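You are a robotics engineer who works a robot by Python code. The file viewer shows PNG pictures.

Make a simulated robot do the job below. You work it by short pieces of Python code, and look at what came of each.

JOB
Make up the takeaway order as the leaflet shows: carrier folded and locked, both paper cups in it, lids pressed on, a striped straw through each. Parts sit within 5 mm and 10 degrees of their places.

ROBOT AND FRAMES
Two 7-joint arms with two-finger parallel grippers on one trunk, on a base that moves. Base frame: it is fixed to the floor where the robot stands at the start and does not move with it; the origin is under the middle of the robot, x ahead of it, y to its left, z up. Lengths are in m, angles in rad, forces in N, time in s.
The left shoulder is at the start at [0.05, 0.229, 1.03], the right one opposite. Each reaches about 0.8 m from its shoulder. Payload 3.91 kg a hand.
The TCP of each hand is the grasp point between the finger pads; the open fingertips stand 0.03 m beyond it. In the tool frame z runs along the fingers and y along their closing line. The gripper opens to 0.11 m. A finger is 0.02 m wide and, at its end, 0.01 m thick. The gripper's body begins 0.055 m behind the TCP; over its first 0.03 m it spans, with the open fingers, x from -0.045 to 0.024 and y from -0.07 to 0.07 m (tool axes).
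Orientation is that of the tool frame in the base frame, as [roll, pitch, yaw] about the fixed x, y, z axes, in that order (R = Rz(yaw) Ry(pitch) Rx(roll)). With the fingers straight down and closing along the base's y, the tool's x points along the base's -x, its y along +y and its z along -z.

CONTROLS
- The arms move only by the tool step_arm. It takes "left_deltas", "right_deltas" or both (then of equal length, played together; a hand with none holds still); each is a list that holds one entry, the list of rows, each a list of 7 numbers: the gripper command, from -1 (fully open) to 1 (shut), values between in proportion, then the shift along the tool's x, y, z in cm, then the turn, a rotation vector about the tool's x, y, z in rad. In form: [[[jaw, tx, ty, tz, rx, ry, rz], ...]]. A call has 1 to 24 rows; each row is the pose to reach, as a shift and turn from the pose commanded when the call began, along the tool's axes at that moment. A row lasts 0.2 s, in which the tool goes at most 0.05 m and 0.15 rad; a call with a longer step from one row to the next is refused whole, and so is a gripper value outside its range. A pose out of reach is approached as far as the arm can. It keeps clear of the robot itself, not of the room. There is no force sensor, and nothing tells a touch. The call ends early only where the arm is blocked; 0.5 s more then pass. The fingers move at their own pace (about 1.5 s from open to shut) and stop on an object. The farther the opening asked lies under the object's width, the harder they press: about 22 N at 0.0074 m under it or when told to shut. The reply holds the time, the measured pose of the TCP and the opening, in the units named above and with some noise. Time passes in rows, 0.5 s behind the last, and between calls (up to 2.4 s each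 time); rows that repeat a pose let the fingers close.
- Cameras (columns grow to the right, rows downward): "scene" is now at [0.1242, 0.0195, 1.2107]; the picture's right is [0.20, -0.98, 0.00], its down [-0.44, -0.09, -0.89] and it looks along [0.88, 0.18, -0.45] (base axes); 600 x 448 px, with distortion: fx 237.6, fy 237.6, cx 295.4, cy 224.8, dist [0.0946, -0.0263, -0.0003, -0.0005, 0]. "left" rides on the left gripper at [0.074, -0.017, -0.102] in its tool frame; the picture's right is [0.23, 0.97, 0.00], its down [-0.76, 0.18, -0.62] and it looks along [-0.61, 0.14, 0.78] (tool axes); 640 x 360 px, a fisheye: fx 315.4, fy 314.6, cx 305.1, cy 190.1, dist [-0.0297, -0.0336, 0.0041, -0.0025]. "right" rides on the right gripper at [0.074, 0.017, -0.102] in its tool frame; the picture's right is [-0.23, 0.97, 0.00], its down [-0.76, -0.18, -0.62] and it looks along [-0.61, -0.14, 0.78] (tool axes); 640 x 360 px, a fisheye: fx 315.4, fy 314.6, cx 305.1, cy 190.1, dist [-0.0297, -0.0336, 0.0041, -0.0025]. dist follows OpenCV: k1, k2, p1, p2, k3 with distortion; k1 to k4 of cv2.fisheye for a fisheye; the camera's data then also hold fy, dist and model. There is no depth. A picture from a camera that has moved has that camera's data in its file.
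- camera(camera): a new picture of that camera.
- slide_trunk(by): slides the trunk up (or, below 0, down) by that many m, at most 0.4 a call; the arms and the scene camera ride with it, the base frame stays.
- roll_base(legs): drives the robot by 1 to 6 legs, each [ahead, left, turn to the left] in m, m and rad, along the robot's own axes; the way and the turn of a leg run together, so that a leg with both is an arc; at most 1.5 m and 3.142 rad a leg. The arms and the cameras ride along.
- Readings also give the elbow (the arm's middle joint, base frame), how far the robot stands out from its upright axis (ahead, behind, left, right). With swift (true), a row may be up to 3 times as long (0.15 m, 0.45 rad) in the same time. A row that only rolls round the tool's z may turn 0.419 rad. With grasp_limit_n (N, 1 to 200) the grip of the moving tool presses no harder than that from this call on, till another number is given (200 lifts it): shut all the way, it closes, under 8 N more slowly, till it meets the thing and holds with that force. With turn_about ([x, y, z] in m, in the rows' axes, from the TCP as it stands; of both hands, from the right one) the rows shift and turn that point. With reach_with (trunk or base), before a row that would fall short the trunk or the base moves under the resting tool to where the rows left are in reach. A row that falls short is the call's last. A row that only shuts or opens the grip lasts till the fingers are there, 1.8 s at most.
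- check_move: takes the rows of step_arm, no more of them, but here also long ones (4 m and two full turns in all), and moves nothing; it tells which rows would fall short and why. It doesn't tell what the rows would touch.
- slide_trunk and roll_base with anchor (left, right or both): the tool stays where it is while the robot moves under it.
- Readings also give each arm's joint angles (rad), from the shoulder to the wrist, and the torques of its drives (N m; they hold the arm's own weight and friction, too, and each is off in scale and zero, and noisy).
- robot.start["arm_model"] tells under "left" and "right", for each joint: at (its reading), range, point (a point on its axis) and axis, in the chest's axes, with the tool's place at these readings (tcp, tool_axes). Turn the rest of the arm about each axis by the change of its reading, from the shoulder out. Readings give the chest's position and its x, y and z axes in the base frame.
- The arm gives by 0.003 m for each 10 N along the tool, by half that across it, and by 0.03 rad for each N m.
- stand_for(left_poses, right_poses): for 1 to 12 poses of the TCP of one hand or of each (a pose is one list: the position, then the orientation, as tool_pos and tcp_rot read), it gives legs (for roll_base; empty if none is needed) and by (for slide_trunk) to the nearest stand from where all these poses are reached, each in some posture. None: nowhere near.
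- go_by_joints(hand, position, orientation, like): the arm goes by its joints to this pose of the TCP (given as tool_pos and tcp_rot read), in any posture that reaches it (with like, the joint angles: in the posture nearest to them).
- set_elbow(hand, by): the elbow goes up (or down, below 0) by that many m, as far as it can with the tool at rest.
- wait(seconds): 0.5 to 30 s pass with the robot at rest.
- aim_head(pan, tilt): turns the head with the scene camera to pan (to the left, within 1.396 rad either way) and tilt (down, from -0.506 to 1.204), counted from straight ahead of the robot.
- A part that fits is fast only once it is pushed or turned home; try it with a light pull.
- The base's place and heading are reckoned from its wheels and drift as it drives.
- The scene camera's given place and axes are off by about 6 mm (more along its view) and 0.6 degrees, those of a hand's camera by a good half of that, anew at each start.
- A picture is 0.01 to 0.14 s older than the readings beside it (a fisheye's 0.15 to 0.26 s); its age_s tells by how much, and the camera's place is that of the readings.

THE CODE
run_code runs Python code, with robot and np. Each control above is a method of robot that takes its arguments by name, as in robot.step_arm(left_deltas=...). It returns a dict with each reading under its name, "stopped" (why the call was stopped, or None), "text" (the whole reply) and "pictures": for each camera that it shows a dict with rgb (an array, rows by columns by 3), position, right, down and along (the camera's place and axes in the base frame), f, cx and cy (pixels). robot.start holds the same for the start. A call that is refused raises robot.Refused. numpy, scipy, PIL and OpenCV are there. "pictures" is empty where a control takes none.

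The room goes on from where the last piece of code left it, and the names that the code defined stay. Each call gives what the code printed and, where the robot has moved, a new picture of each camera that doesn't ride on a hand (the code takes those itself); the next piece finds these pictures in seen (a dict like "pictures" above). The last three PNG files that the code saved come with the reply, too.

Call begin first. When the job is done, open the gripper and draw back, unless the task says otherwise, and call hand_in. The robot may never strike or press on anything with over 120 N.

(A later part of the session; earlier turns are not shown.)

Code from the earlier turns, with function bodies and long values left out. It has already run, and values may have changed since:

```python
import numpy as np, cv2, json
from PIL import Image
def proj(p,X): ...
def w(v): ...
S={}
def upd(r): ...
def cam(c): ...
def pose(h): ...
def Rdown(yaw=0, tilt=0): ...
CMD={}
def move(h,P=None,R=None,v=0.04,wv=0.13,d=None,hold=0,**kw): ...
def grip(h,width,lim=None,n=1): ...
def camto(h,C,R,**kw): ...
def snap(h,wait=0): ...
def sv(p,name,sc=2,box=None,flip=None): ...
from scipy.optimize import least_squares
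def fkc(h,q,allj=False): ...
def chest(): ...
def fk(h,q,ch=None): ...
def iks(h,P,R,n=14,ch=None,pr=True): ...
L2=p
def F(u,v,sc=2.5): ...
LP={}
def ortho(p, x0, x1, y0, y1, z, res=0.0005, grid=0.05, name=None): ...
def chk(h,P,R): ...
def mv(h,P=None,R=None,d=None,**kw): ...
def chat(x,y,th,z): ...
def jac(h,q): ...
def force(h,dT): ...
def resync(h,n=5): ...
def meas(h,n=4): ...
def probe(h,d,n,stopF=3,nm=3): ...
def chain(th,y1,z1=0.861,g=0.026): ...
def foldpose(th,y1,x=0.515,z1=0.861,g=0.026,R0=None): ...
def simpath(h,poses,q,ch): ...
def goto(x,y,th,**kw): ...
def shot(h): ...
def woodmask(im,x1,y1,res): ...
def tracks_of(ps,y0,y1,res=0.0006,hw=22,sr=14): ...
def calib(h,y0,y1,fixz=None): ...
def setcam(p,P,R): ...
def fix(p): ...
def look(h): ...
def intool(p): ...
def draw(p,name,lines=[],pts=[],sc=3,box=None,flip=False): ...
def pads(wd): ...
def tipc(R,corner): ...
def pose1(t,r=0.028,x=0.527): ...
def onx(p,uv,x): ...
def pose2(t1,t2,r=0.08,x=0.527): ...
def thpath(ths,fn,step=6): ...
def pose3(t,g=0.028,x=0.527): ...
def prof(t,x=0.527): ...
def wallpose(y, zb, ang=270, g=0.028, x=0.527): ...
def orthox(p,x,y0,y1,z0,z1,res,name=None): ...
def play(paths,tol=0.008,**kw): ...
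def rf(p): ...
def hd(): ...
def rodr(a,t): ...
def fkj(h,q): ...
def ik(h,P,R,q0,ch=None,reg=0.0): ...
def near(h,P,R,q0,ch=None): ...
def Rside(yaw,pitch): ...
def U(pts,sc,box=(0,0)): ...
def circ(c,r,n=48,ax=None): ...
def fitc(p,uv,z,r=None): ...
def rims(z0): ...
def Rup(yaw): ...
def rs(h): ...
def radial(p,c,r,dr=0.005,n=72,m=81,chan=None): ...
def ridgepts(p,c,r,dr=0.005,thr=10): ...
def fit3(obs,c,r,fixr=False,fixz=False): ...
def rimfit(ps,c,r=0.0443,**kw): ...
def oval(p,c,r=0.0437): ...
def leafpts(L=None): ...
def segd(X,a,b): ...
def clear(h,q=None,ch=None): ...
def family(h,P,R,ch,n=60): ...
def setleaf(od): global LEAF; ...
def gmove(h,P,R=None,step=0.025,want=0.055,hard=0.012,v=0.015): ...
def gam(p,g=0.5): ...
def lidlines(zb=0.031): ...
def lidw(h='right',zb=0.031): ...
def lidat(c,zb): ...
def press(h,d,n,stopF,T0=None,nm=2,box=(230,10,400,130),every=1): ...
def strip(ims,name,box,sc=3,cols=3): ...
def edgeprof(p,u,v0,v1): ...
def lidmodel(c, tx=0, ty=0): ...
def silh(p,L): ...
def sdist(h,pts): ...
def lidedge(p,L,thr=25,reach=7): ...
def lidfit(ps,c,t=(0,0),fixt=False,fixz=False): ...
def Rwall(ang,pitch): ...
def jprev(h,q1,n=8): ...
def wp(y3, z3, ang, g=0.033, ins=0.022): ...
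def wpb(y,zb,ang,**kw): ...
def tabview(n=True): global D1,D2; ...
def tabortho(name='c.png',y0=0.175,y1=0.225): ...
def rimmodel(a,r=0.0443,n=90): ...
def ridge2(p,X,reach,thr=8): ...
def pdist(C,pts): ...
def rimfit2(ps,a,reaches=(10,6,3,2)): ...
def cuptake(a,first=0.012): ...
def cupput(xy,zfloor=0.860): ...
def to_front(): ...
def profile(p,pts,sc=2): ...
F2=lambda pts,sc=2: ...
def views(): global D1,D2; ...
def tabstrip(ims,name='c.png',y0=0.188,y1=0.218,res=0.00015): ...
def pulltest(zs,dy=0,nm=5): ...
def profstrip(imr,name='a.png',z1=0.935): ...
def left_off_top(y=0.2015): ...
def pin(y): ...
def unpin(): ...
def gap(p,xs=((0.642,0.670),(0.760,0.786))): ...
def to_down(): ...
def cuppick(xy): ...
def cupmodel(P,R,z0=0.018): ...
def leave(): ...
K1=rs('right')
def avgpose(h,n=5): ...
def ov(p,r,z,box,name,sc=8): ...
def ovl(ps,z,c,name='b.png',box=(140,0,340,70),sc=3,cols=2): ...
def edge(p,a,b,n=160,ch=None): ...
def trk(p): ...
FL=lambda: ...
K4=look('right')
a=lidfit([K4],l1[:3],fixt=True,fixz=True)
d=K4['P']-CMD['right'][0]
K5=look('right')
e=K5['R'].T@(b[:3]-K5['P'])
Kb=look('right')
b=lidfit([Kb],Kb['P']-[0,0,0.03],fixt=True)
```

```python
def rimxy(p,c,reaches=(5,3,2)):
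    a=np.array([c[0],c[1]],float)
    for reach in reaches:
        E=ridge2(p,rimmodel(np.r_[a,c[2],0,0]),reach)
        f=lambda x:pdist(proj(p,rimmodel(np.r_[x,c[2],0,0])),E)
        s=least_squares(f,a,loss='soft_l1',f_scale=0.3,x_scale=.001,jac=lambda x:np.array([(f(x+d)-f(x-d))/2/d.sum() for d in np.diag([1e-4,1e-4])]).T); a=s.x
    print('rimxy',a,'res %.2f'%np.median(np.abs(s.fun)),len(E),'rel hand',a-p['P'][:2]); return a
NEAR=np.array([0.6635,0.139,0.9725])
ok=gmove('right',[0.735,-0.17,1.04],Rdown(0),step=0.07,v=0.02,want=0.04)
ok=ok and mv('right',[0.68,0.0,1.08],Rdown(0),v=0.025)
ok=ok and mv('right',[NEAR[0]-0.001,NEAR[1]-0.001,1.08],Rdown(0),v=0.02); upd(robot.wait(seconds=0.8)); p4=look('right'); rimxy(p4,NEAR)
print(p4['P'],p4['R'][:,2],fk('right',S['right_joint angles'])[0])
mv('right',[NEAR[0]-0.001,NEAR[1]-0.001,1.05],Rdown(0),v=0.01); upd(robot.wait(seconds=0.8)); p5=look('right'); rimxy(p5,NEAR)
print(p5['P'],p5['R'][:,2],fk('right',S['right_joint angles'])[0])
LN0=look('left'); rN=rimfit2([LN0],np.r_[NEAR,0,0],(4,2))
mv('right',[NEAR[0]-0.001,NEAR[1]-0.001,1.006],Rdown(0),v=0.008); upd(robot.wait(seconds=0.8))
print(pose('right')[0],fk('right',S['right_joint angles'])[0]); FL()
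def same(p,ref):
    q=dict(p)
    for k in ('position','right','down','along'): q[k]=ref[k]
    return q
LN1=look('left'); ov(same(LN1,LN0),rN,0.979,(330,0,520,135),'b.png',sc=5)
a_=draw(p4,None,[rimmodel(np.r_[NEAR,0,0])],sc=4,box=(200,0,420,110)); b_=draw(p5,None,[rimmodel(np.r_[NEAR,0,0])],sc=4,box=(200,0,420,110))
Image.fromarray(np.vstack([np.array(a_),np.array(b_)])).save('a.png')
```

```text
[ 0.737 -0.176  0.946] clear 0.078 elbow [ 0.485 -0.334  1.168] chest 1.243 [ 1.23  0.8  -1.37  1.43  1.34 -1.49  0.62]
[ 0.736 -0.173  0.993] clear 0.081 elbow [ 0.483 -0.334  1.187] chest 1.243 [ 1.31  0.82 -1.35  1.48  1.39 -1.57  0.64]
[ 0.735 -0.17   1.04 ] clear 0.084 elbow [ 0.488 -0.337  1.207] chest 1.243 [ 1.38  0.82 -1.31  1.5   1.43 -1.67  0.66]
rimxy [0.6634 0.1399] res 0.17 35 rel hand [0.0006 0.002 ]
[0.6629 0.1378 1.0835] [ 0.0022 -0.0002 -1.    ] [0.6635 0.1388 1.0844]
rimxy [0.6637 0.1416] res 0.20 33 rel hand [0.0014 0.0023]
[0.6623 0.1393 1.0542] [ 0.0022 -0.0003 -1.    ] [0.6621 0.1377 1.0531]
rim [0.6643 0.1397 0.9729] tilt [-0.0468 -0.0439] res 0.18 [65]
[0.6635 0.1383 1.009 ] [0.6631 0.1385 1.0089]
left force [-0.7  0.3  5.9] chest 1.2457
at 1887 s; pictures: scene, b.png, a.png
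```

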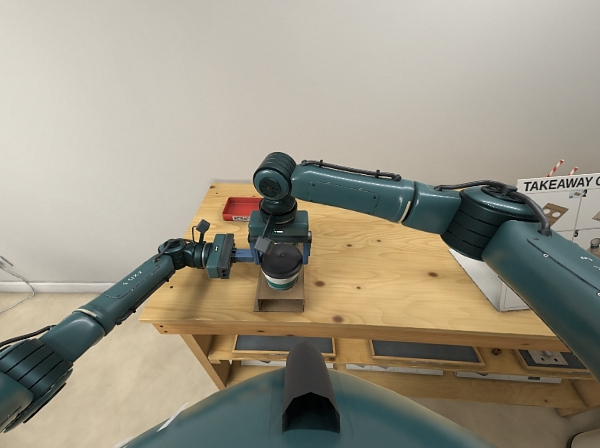

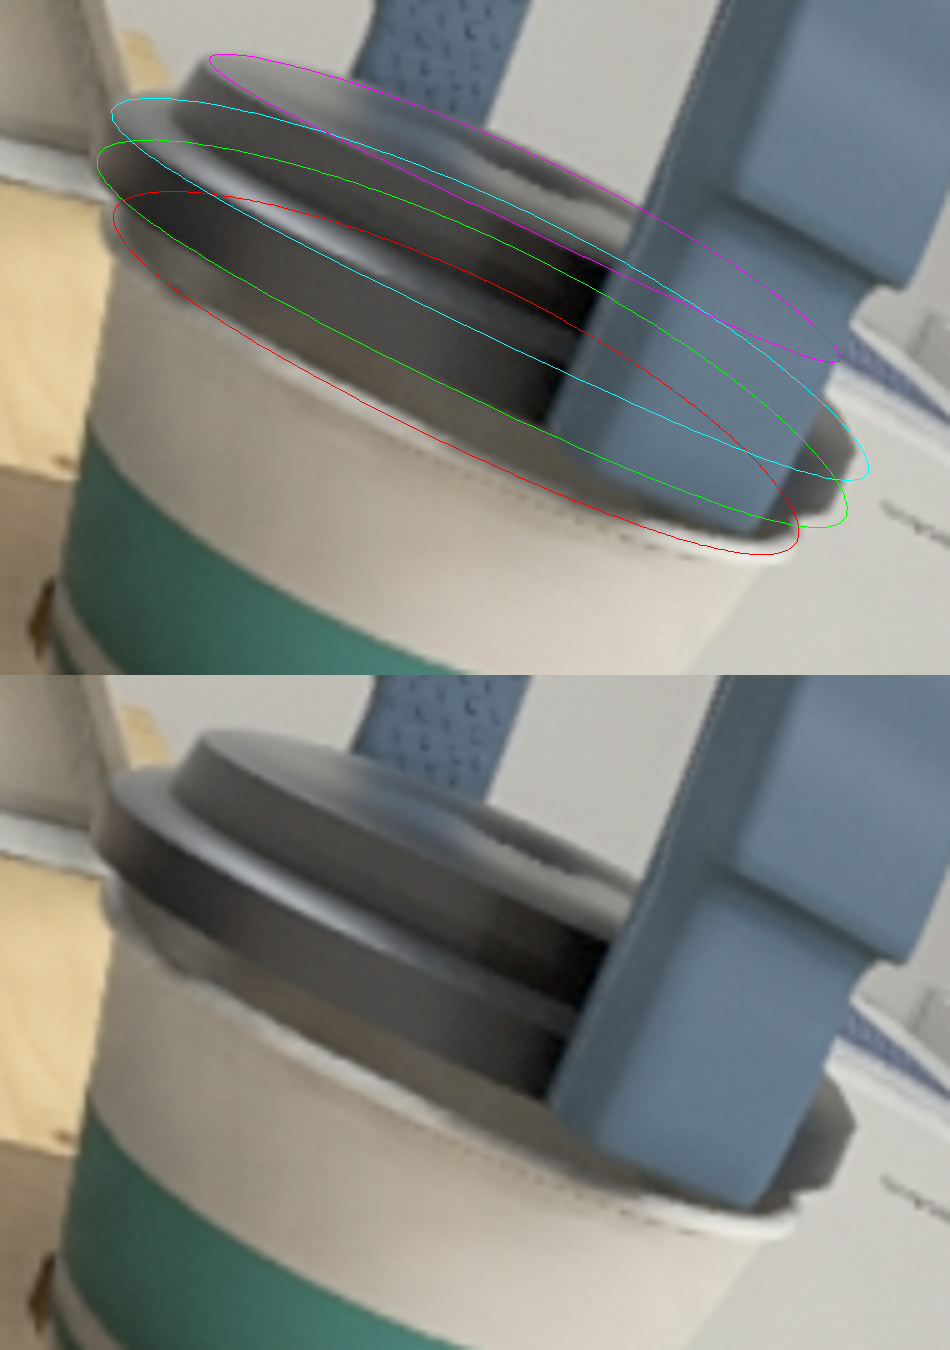

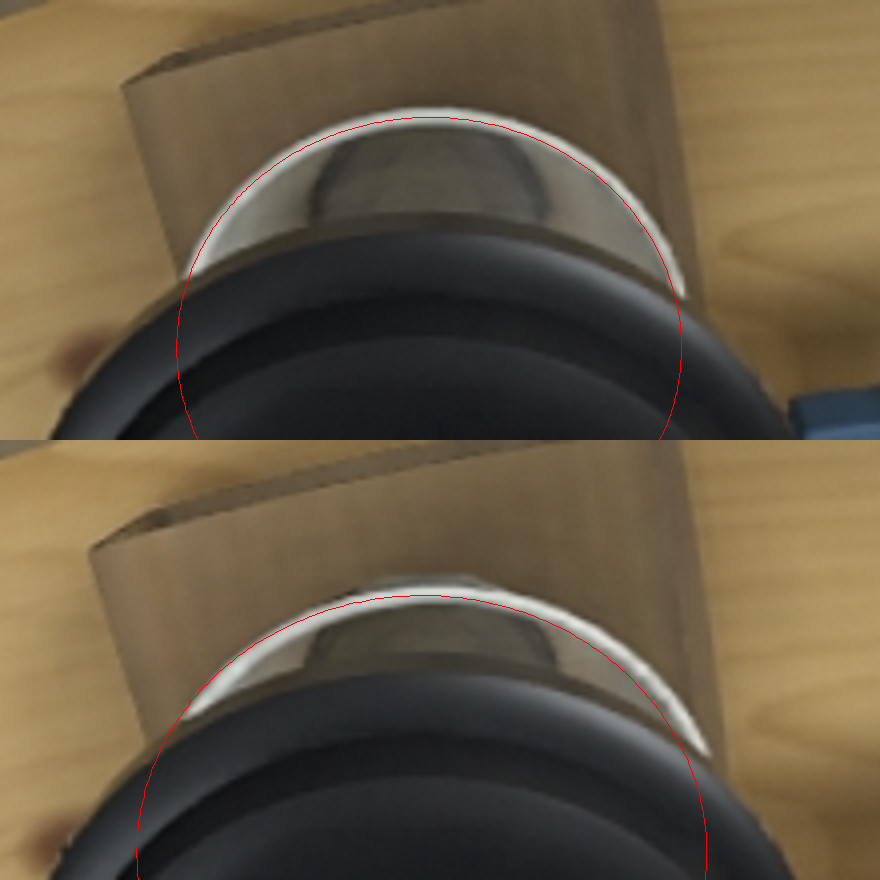

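```python
move('right',d=[0,0.002,0],v=0.002); upd(robot.wait(seconds=0.7)); print(pose('right')[0],fk('right',S['right_joint angles'])[0])
move('right',d=[0,0,-0.003],v=0.002); upd(robot.wait(seconds=0.7)); print(pose('right')[0],fk('right',S['right_joint angles'])[0])
LN2=look('left'); ov(same(LN2,LN0),rN,0.976,(330,0,520,135),'b.png',sc=5)
```

```text
[0.6625 0.1391 1.0087] [0.6623 0.1398 1.0091]
[0.6634 0.1407 1.0055] [0.6628 0.1404 1.006 ]
at 1890 s; pictures: scene, b.png
```

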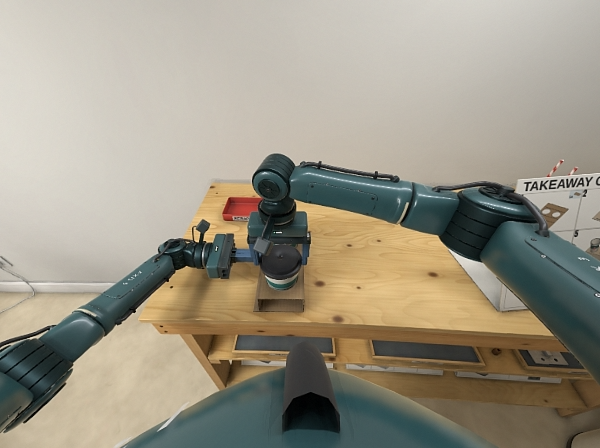

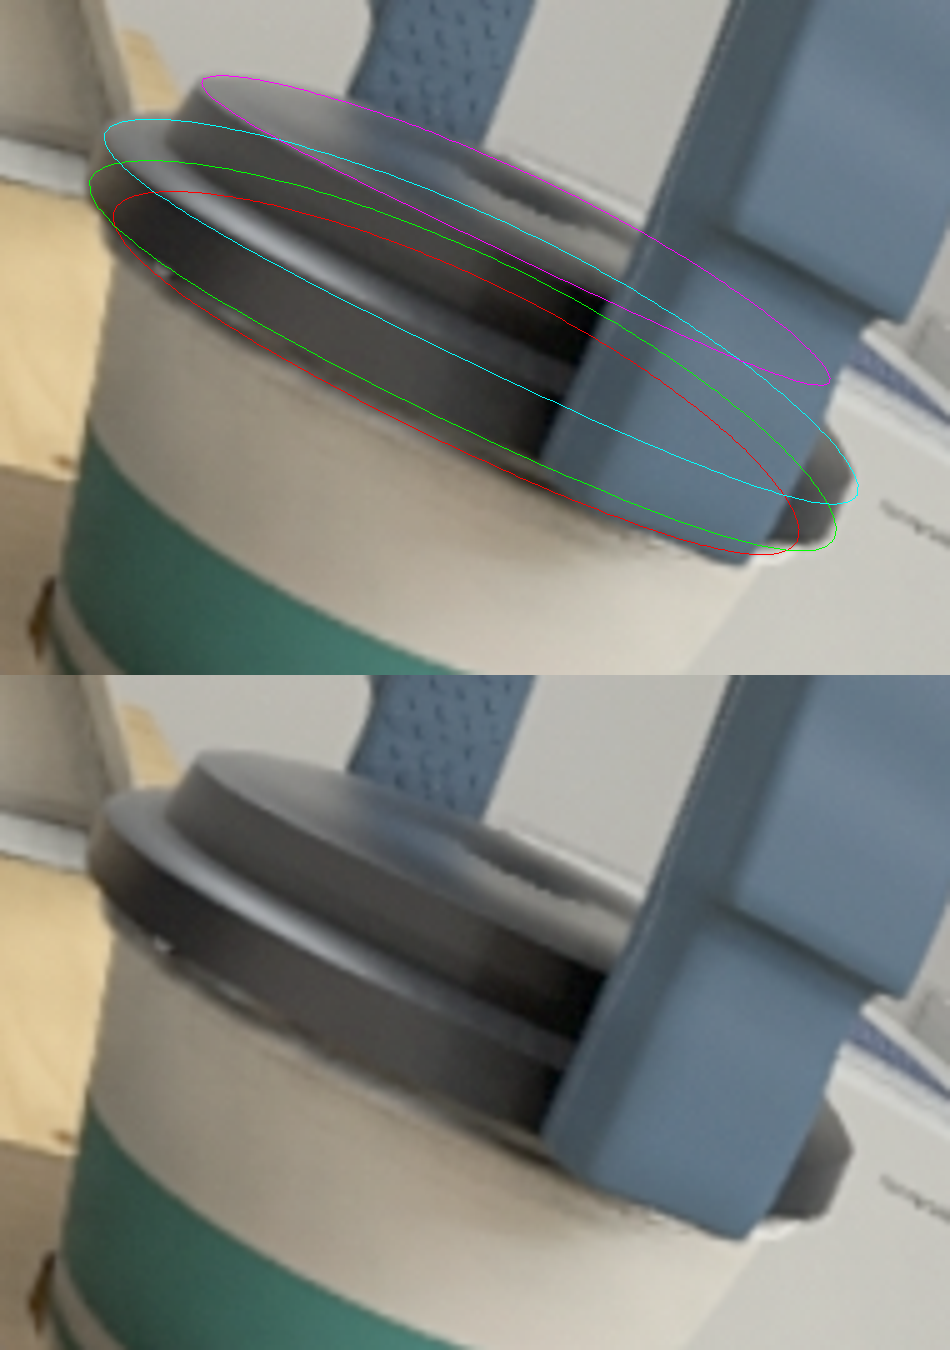

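```python
move('right',d=[-0.0003,0,0],v=0.002)
TR0,ims=press('right',[0,0,-0.001],11,2.0)
def ovl2(ps,z,c,ref,name='b.png',box=(330,0,520,135),sc=2,cols=3):
    out=[np.array(draw(gam(same(p,ref),0.7),None,lidmodel([c[0],c[1],z])[:1],sc=sc,box=box)) for p in ps]
    while len(out)%cols: out.append(out[0]*0)
    Image.fromarray(np.vstack([np.hstack(out[i:i+cols]) for i in range(0,len(out),cols)])).save(name)
ovl2(ims,0.969,rN,LN0)
G=look('right'); b=lidfit([G],G['P']-[0,0,0.0303]); print(G['R'].T@(b[:3]-G['P']))
draw(intool(gam(G)),'a.png',lidlines(0.0303),sc=3,box=(160,20,460,260)); FL()
```

```text
0 cmd [0.6622 0.14   1.002 ] meas [0.662  0.1394 1.0053] fk [0.6616 0.1401 1.0044] F [ 0.2  0.8 -0.4] chest 1.2457
1 cmd [0.6622 0.14   1.001 ] meas [0.6618 0.1405 1.0049] fk [0.6621 0.1401 1.0035] F [ 0.9  0.9 -0.5] chest 1.2457
2 cmd [0.6622 0.14   1.    ] meas [0.6621 0.1402 1.0037] fk [0.6632 0.1397 1.003 ] F [0.6 0.1 0.2] chest 1.2457
3 cmd [0.6622 0.14   0.999 ] meas [0.6623 0.1404 1.0014] fk [0.6618 0.1403 1.0015] F [ 0.6  0.6 -0.4] chest 1.2457
4 cmd [0.6622 0.14   0.998 ] meas [0.6631 0.1405 1.002 ] fk [0.6616 0.1401 1.001 ] F [0.5 0.9 0.1] chest 1.2457
5 cmd [0.6622 0.14   0.997 ] meas [0.6632 0.1398 1.001 ] fk [0.662  0.1403 1.0005] F [ 0.5  0.8 -0.2] chest 1.2457
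6 cmd [0.6622 0.14   0.996 ] meas [0.6612 0.1395 0.9996] fk [0.6621 0.1395 0.9991] F [0.4 0.2 0.1] chest 1.2457
7 cmd [0.6622 0.14   0.995 ] meas [0.6613 0.1395 0.9979] fk [0.6623 0.1401 0.9982] F [0.5 0.7 0.4] chest 1.2457
8 cmd [0.6622 0.14   0.994 ] meas [0.6615 0.1395 0.9979] fk [0.6622 0.14   0.9982] F [0.9 0.2 2.7] chest 1.2457
lid [0.6635 0.1398 0.9675] tilt [-0.2776 -2.0218] res 0.28 [93]
[-0.001  -0.0005  0.0313]
left force [-0.9  0.5  6.3] chest 1.2457
at 1911 s; pictures: scene, b.png, a.png
```

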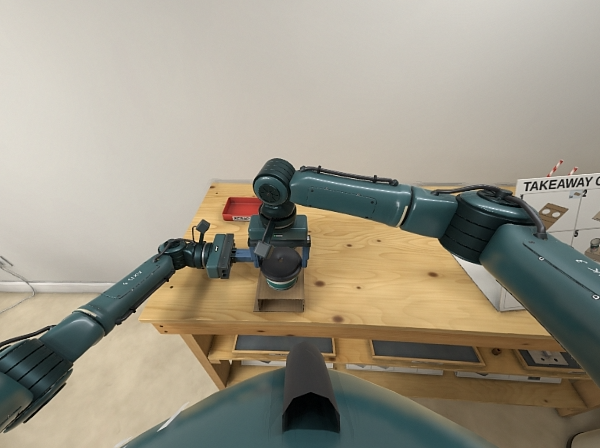

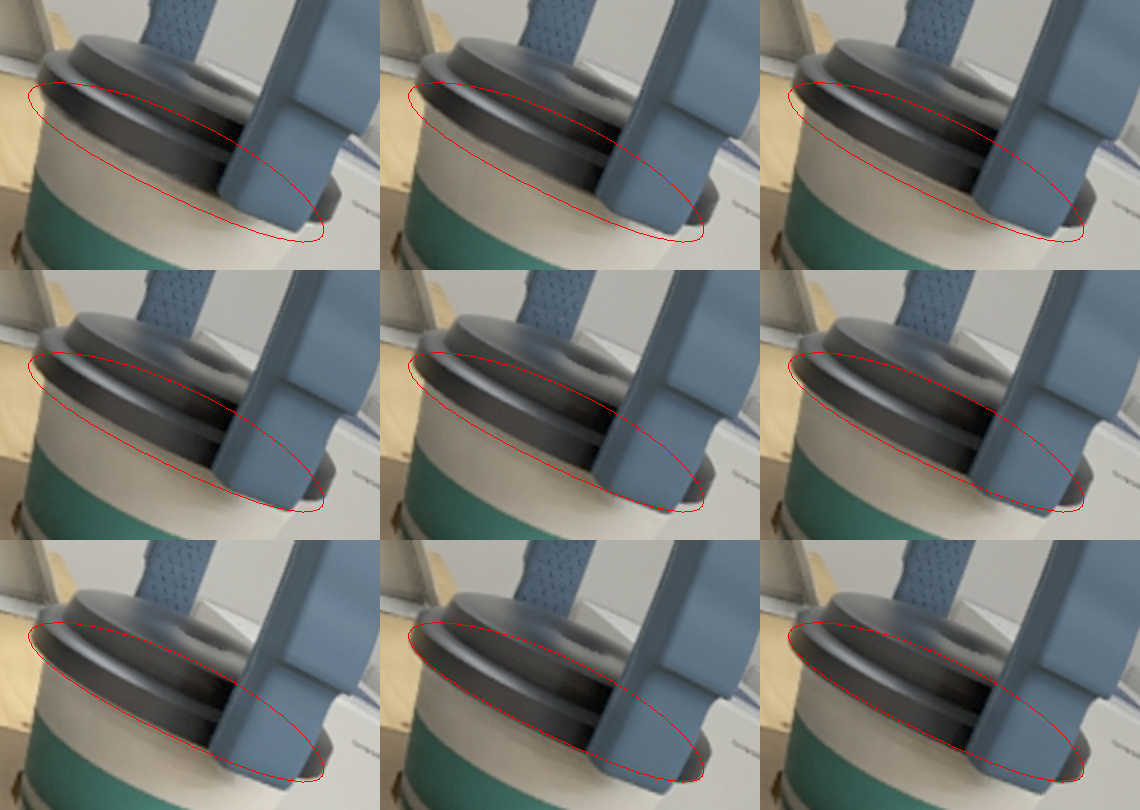

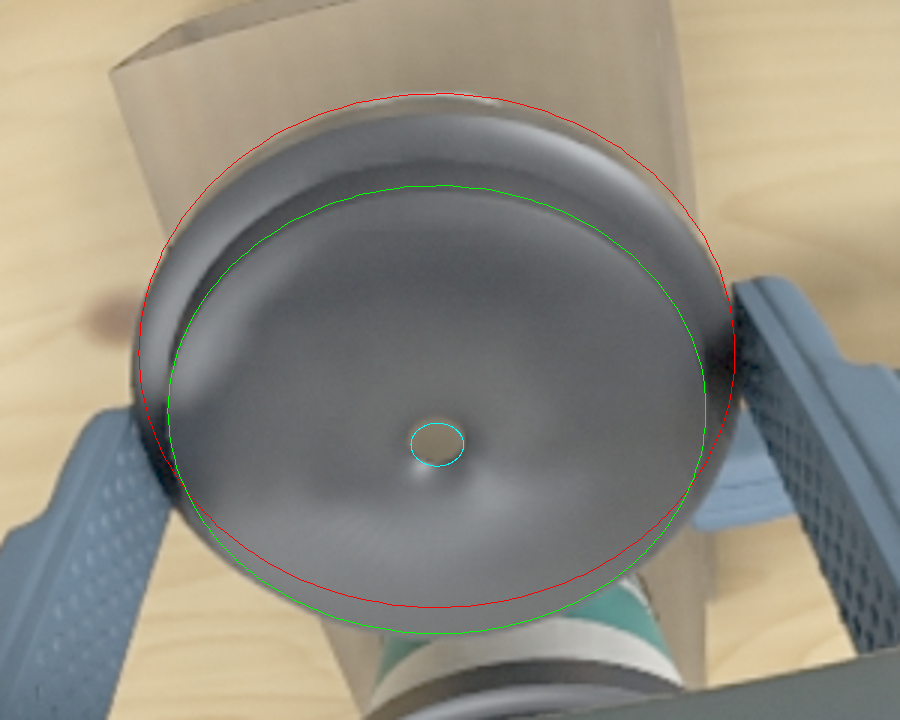

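```python
move('right',d=[0,0,0.001],v=0.002)
grip('right',0.108,n=2)
move('right',d=[0,0,0.028],v=0.007)
upd(robot.wait(seconds=0.5))
LR0=look('left'); G0=look('right'); b=lidfit([G0],[0.6635,0.140,0.968],fixt=True); e=G0['R'].T@(b[:3]-G0['P']); print(e); b_=lidfit([G0,LR0],b[:3])
grip('right',0.056,lim=20)
c0=CMD['right'][0].copy()+[-e[0],e[1],0]
move('right',[c0[0],c0[1],1.0138],v=0.004)
TR0,ims=press('right',[0,0,-0.0012],14,11)
strip([gam(p,0.7) for p in [LR0,ims[len(ims)//2],ims[-2],ims[-1]]],'a.png',(320,10,520,190),sc=3,cols=2); FL()
```

```text
right width 0.1075
lid [0.6636 0.1399 0.969 ] tilt [-0.     -0.0008] res 0.23 [93]
[-0.0011 -0.0005  0.0578]
lid [0.6641 0.1397 0.9685] tilt [0.0562 0.5002] res 0.29 [93, 74]
right width 0.0558
0 cmd [0.6633 0.1395 1.0126] meas [0.6642 0.1404 1.0169] fk [0.6628 0.1399 1.0154] F [-0.5 -0.2 -0. ] chest 1.2457
1 cmd [0.6633 0.1395 1.0114] meas [0.6637 0.1391 1.0166] fk [0.6628 0.1401 1.0146] F [0.5 0.1 2.2] chest 1.2457
2 cmd [0.6633 0.1395 1.0102] meas [0.6635 0.1392 1.0165] fk [0.6631 0.1393 1.0146] F [ 0.  -0.4  4.1] chest 1.2457
3 cmd [0.6633 0.1395 1.009 ] meas [0.6632 0.1392 1.0164] fk [0.663  0.1393 1.0147] F [ 0.4 -0.7  5.6] chest 1.2457
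4 cmd [0.6633 0.1395 1.0078] meas [0.6635 0.1395 1.0163] fk [0.6638 0.14   1.0154] F [-0.4  0.2  7.8] chest 1.2439
5 cmd [0.6633 0.1395 1.0066] meas [0.6628 0.1401 1.014 ] fk [0.6634 0.1401 1.0156] F [-0.1 -0.9 12.1] chest 1.2439
left force [-0.4  0.1  5.4] chest 1.2439
at 1931 s; pictures: scene, a.png
```

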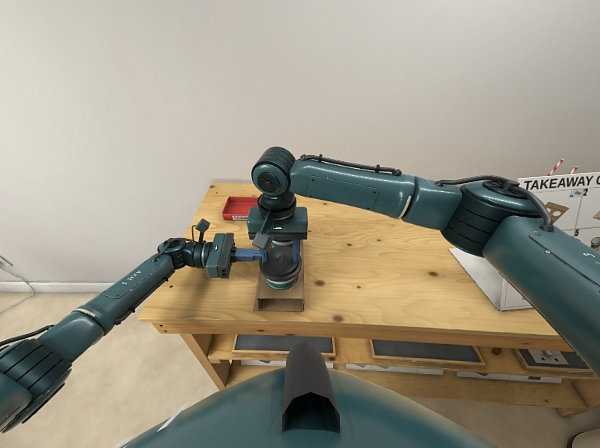

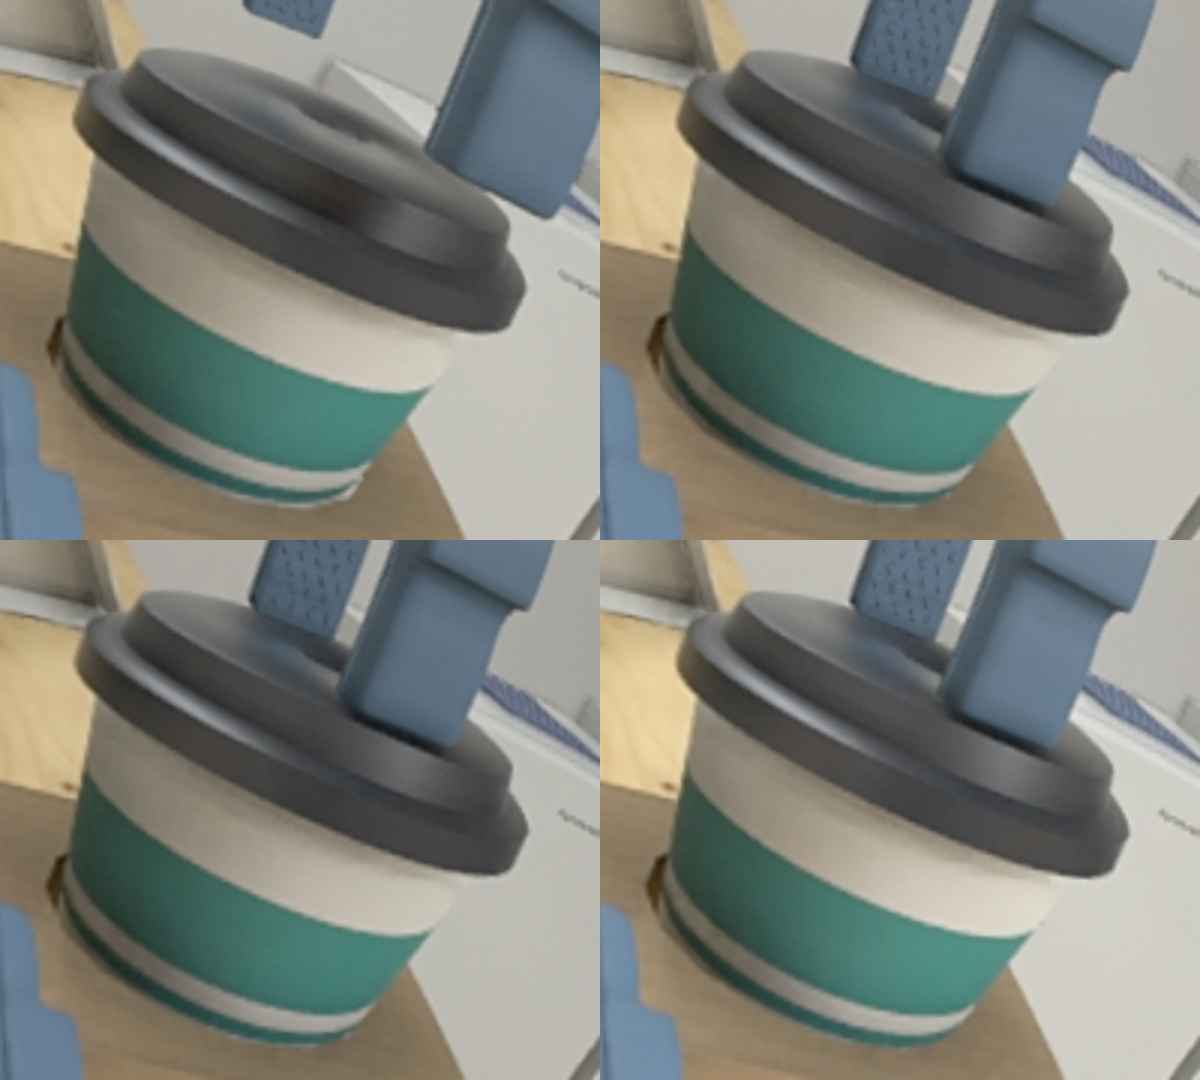

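```python
_,ims=press('right',[0,-0.00005,-0.0012],8,21,T0=TR0); FL()
move('right',[c0[0],c0[1],1.0145],v=0.0012,tol=0.025)
move('right',[c0[0],c0[1],1.0236],v=0.004)
upd(robot.wait(seconds=0.5)); LR1=look('left')
grip('right',0.108,n=2)
move('right',[c0[0],c0[1],0.9955],v=0.006); upd(robot.wait(seconds=0.5))
G2=look('right'); b=lidfit([G2],b[:3],fixt=True); e=G2['R'].T@(b[:3]-G2['P']); print(e,G2['P'])
strip([gam(p,0.7) for p in [LR0,ims[-1],LR1,look('left')]],'a.png',(320,10,520,190),sc=3,cols=2); FL()
```

```text
0 cmd [0.6633 0.1394 1.0054] meas [0.663  0.1399 1.014 ] fk [0.6631 0.1405 1.0153] F [-0.2  0.5 13.8] chest 1.2439
1 cmd [0.6633 0.1394 1.0042] meas [0.6633 0.1398 1.0139] fk [0.6635 0.1403 1.0152] F [-1.1  0.1 15.8] chest 1.2439
2 cmd [0.6633 0.1393 1.003 ] meas [0.6628 0.1399 1.0139] fk [0.6639 0.14   1.0153] F [-0.4 -0.  17.9] chest 1.2439
3 cmd [0.6633 0.1393 1.0018] meas [0.6632 0.1404 1.0139] fk [0.6631 0.1411 1.0147] F [-0.8 -1.  19.9] chest 1.2434
4 cmd [0.6633 0.1392 1.0006] meas [0.6631 0.1411 1.0149] fk [0.6629 0.1413 1.0149] F [-1.6 -1.4 21.8] chest 1.2434
left force [-0.4  0.2  4.8] chest 1.2434
right width 0.1078
lid [0.6624 0.1405 0.968 ] tilt [-0.0001 -0.001 ] res 0.38 [108]
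[0.0005 0.0009 0.0307] [0.6629 0.1395 0.9988]
left force [-0.9  0.3  6.3] chest 1.2440
at 1949 s; pictures: scene, a.png
```

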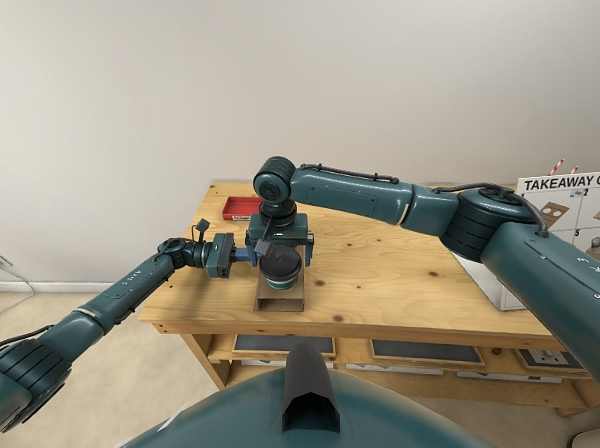

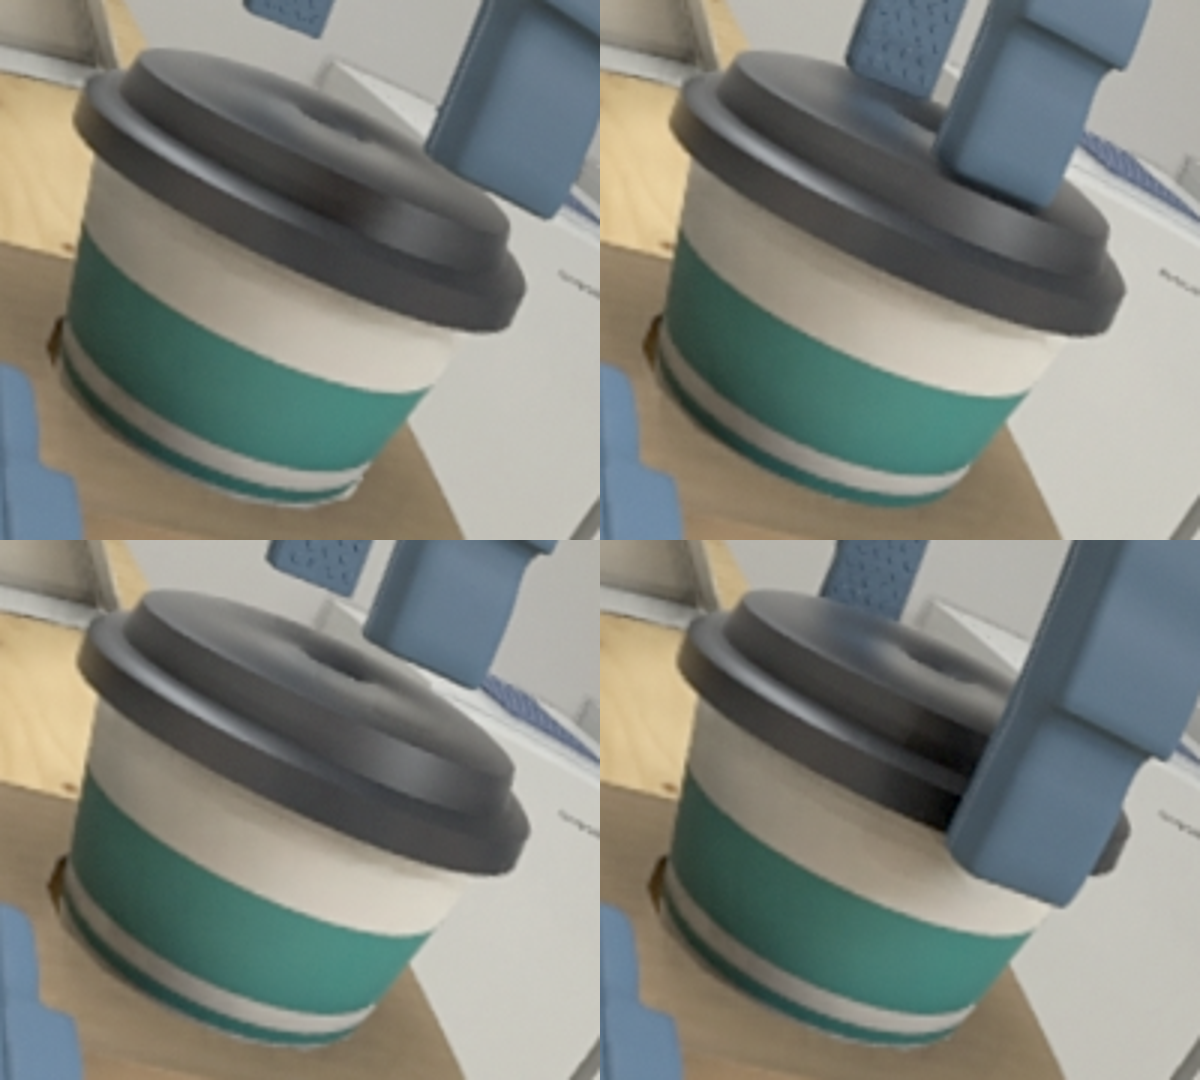

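```python
move('right',d=[-0.0004,0.0008,-0.0005],v=0.002)
grip('right',0.0,lim=4)
upd(robot.wait(seconds=1)); print(S['right_gripper_width'])
ims=[look('left')]
move('right',d=[0.0003,-0.0002,0.002],v=0.001); upd(robot.wait(seconds=0.5)); ims.append(look('left'))
move('right',d=[0.0005,-0.0005,0.0025],v=0.001); upd(robot.wait(seconds=0.5)); ims.append(look('left'))
move('right',d=[0,0,-0.0035],v=0.001); upd(robot.wait(seconds=0.5)); ims.append(look('left'))
strip([gam(p,0.7) for p in ims],'a.png',(320,10,520,190),sc=3,cols=2); FL()
```

```text
right width 0.0958
0.0958
left force [-0.9  0.5  6.5] chest 1.2440
at 1958 s; pictures: scene, a.png
```

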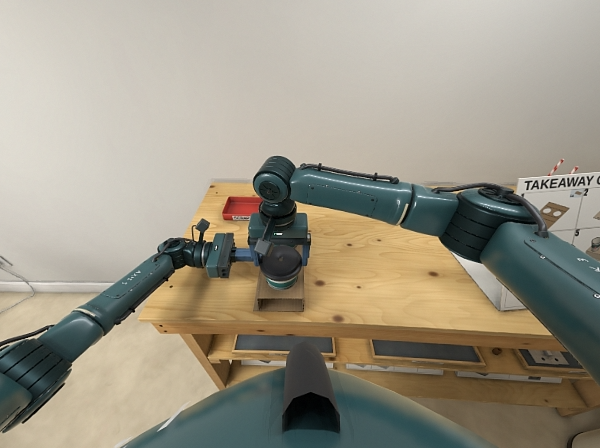

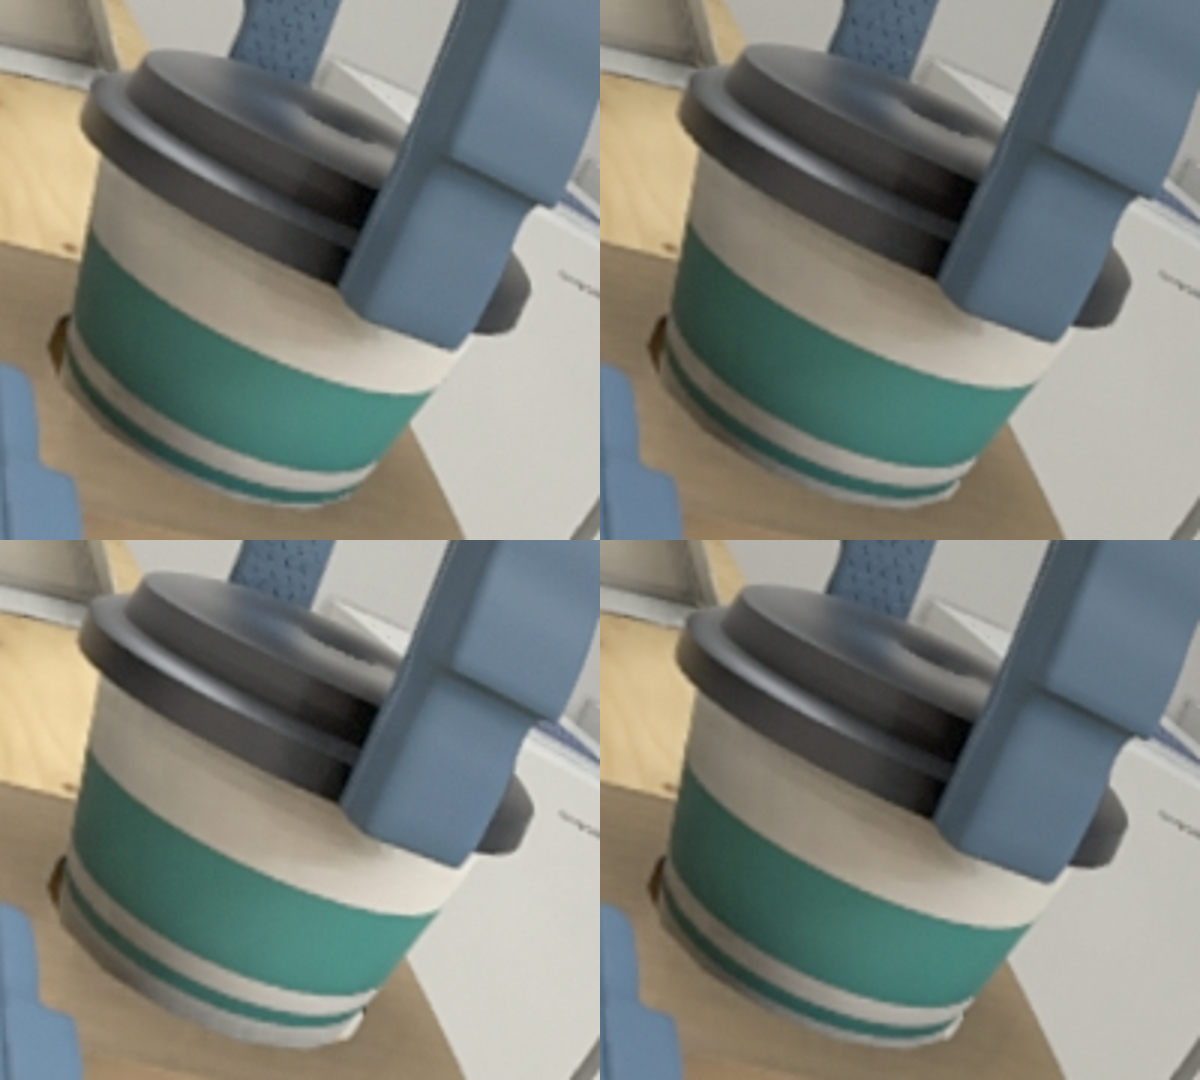

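```python
probe('right',[0,0,-0.0006],6,stopF=1.2,nm=2)
grip('right',0.11,n=2)
move('right',d=[0,0,0.035],v=0.007)
upd(robot.wait(seconds=0.5))
G=look('right'); bnear=lidfit([G],[0.6635,0.1395,0.9683],fixt=True)
mv('right',[0.66,0.135,1.09],v=0.02); upd(robot.wait(seconds=0.7))
Ga=look('right')
move('left',d=[0,0,0.006],v=0.0007); move('left',d=[0,0,0.008],v=0.002)
mv('left',[0.7195,0.29,0.96],Rside(-88,5),v=0.012); upd(robot.wait(seconds=1.5))
Gb=look('right'); La=look('left')
strip([Ga,Gb],'a.png',(200,0,460,260),sc=3,cols=2); sv(La,'b.png',2)
ps=cam('scene'); sv(ps,'c.png',6,box=(210,190,340,320))
```

```text
0 cmd [0.6637 0.1396 0.9954] meas [0.6643 0.14   0.9999] fk [0.6625 0.1401 0.9989] F [0.3 0.7 0.3]
1 cmd [0.6637 0.1396 0.9948] meas [0.6643 0.1401 0.9999] fk [0.6625 0.1401 0.9989] F [-0.3 -0.1  0.9]
2 cmd [0.6637 0.1396 0.9942] meas [0.6644 0.14   0.9998] fk [0.6623 0.1399 0.9981] F [-0.2  1.3  2.4]
right width 0.1099
lid [0.6628 0.1398 0.9684] tilt [ 0.0003 -0.0001] res 0.18 [83]
at 1977 s; pictures: scene, a.png, b.png, c.png
```

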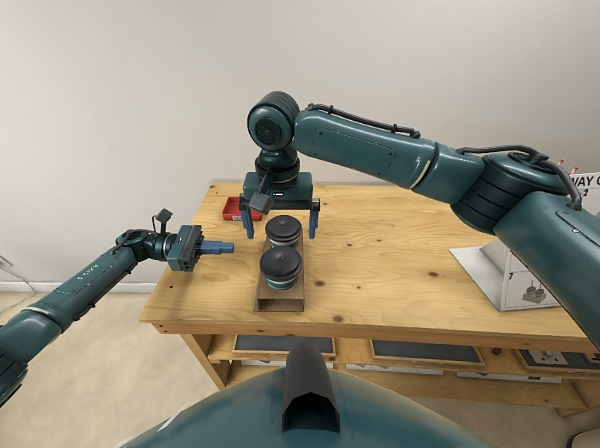

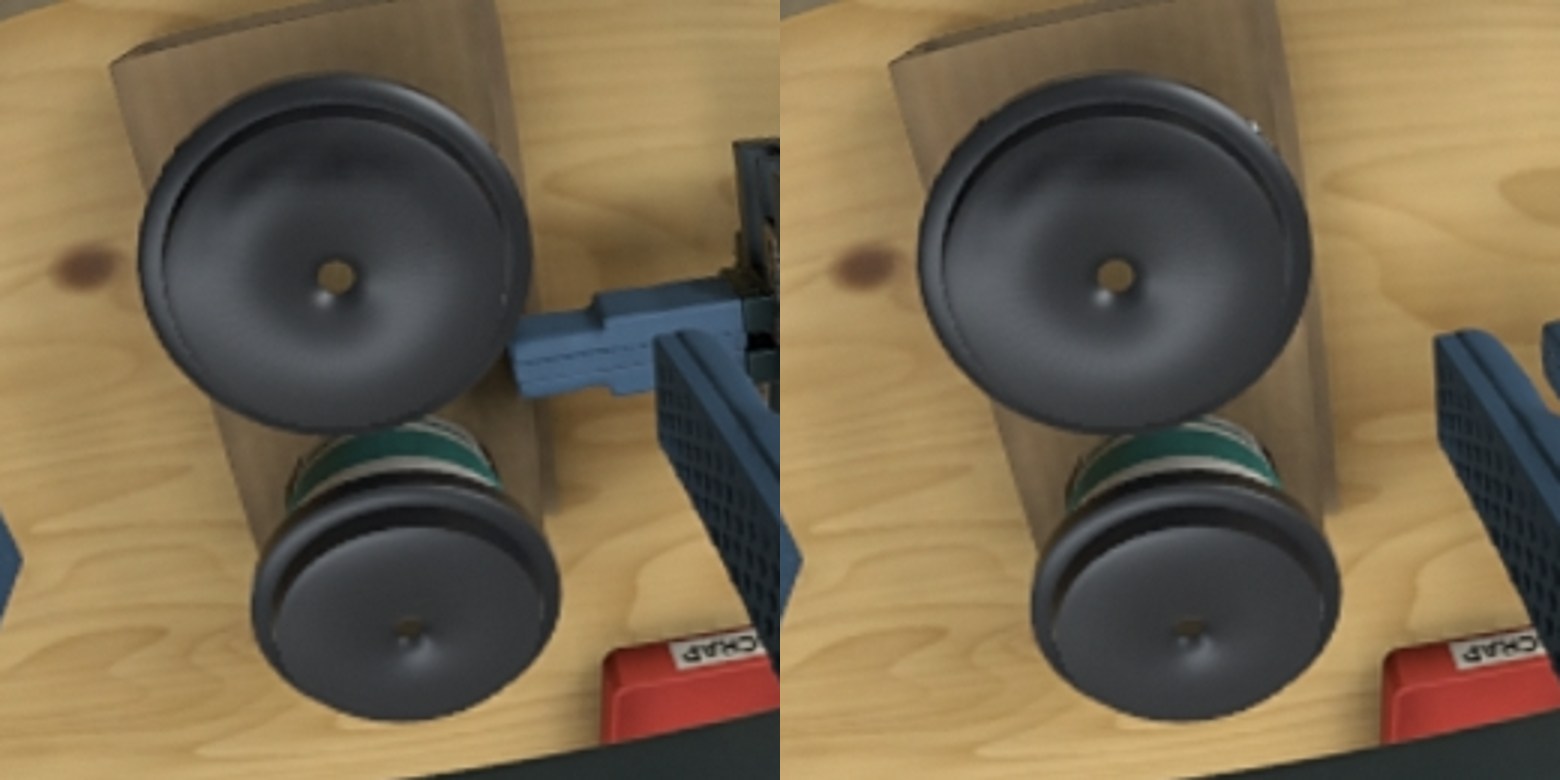

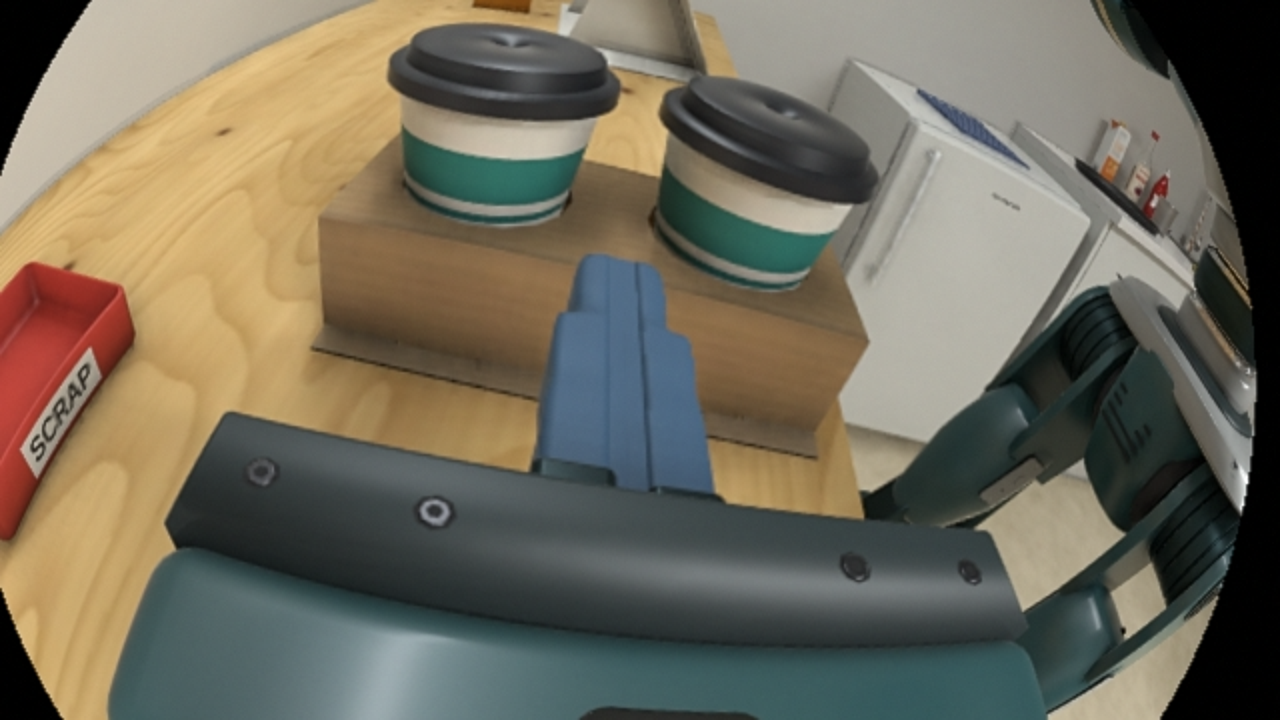

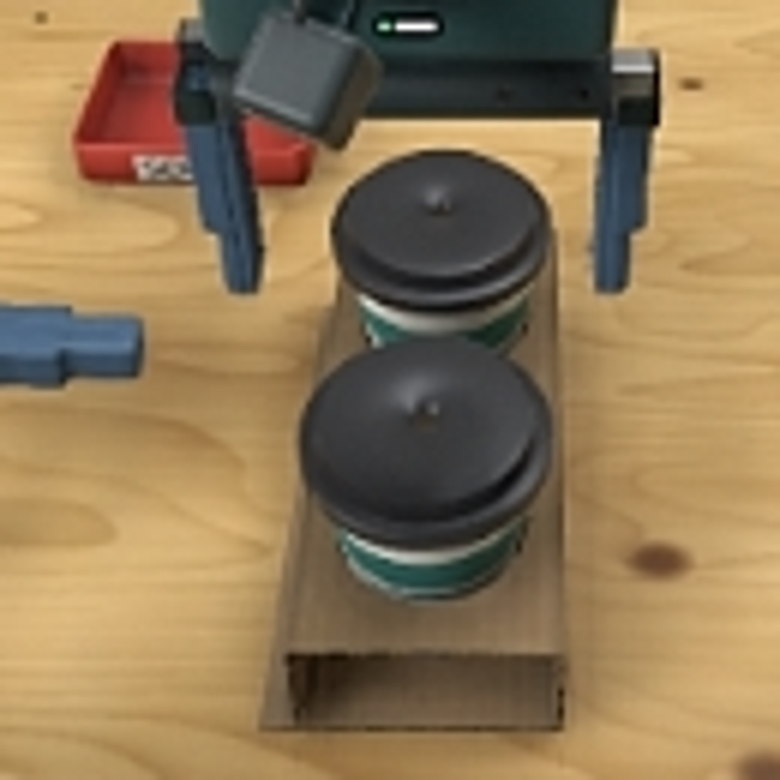

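```python
sv(L2,'a.png',4,box=(130,0,520,300),flip=True)
sv(LP['p4'],'b.png',4,box=(150,0,470,220),flip=True)
sv(K1,'c.png',2,flip=True)
```

```text
at 1977 s; pictures: a.png, b.png, c.png
```

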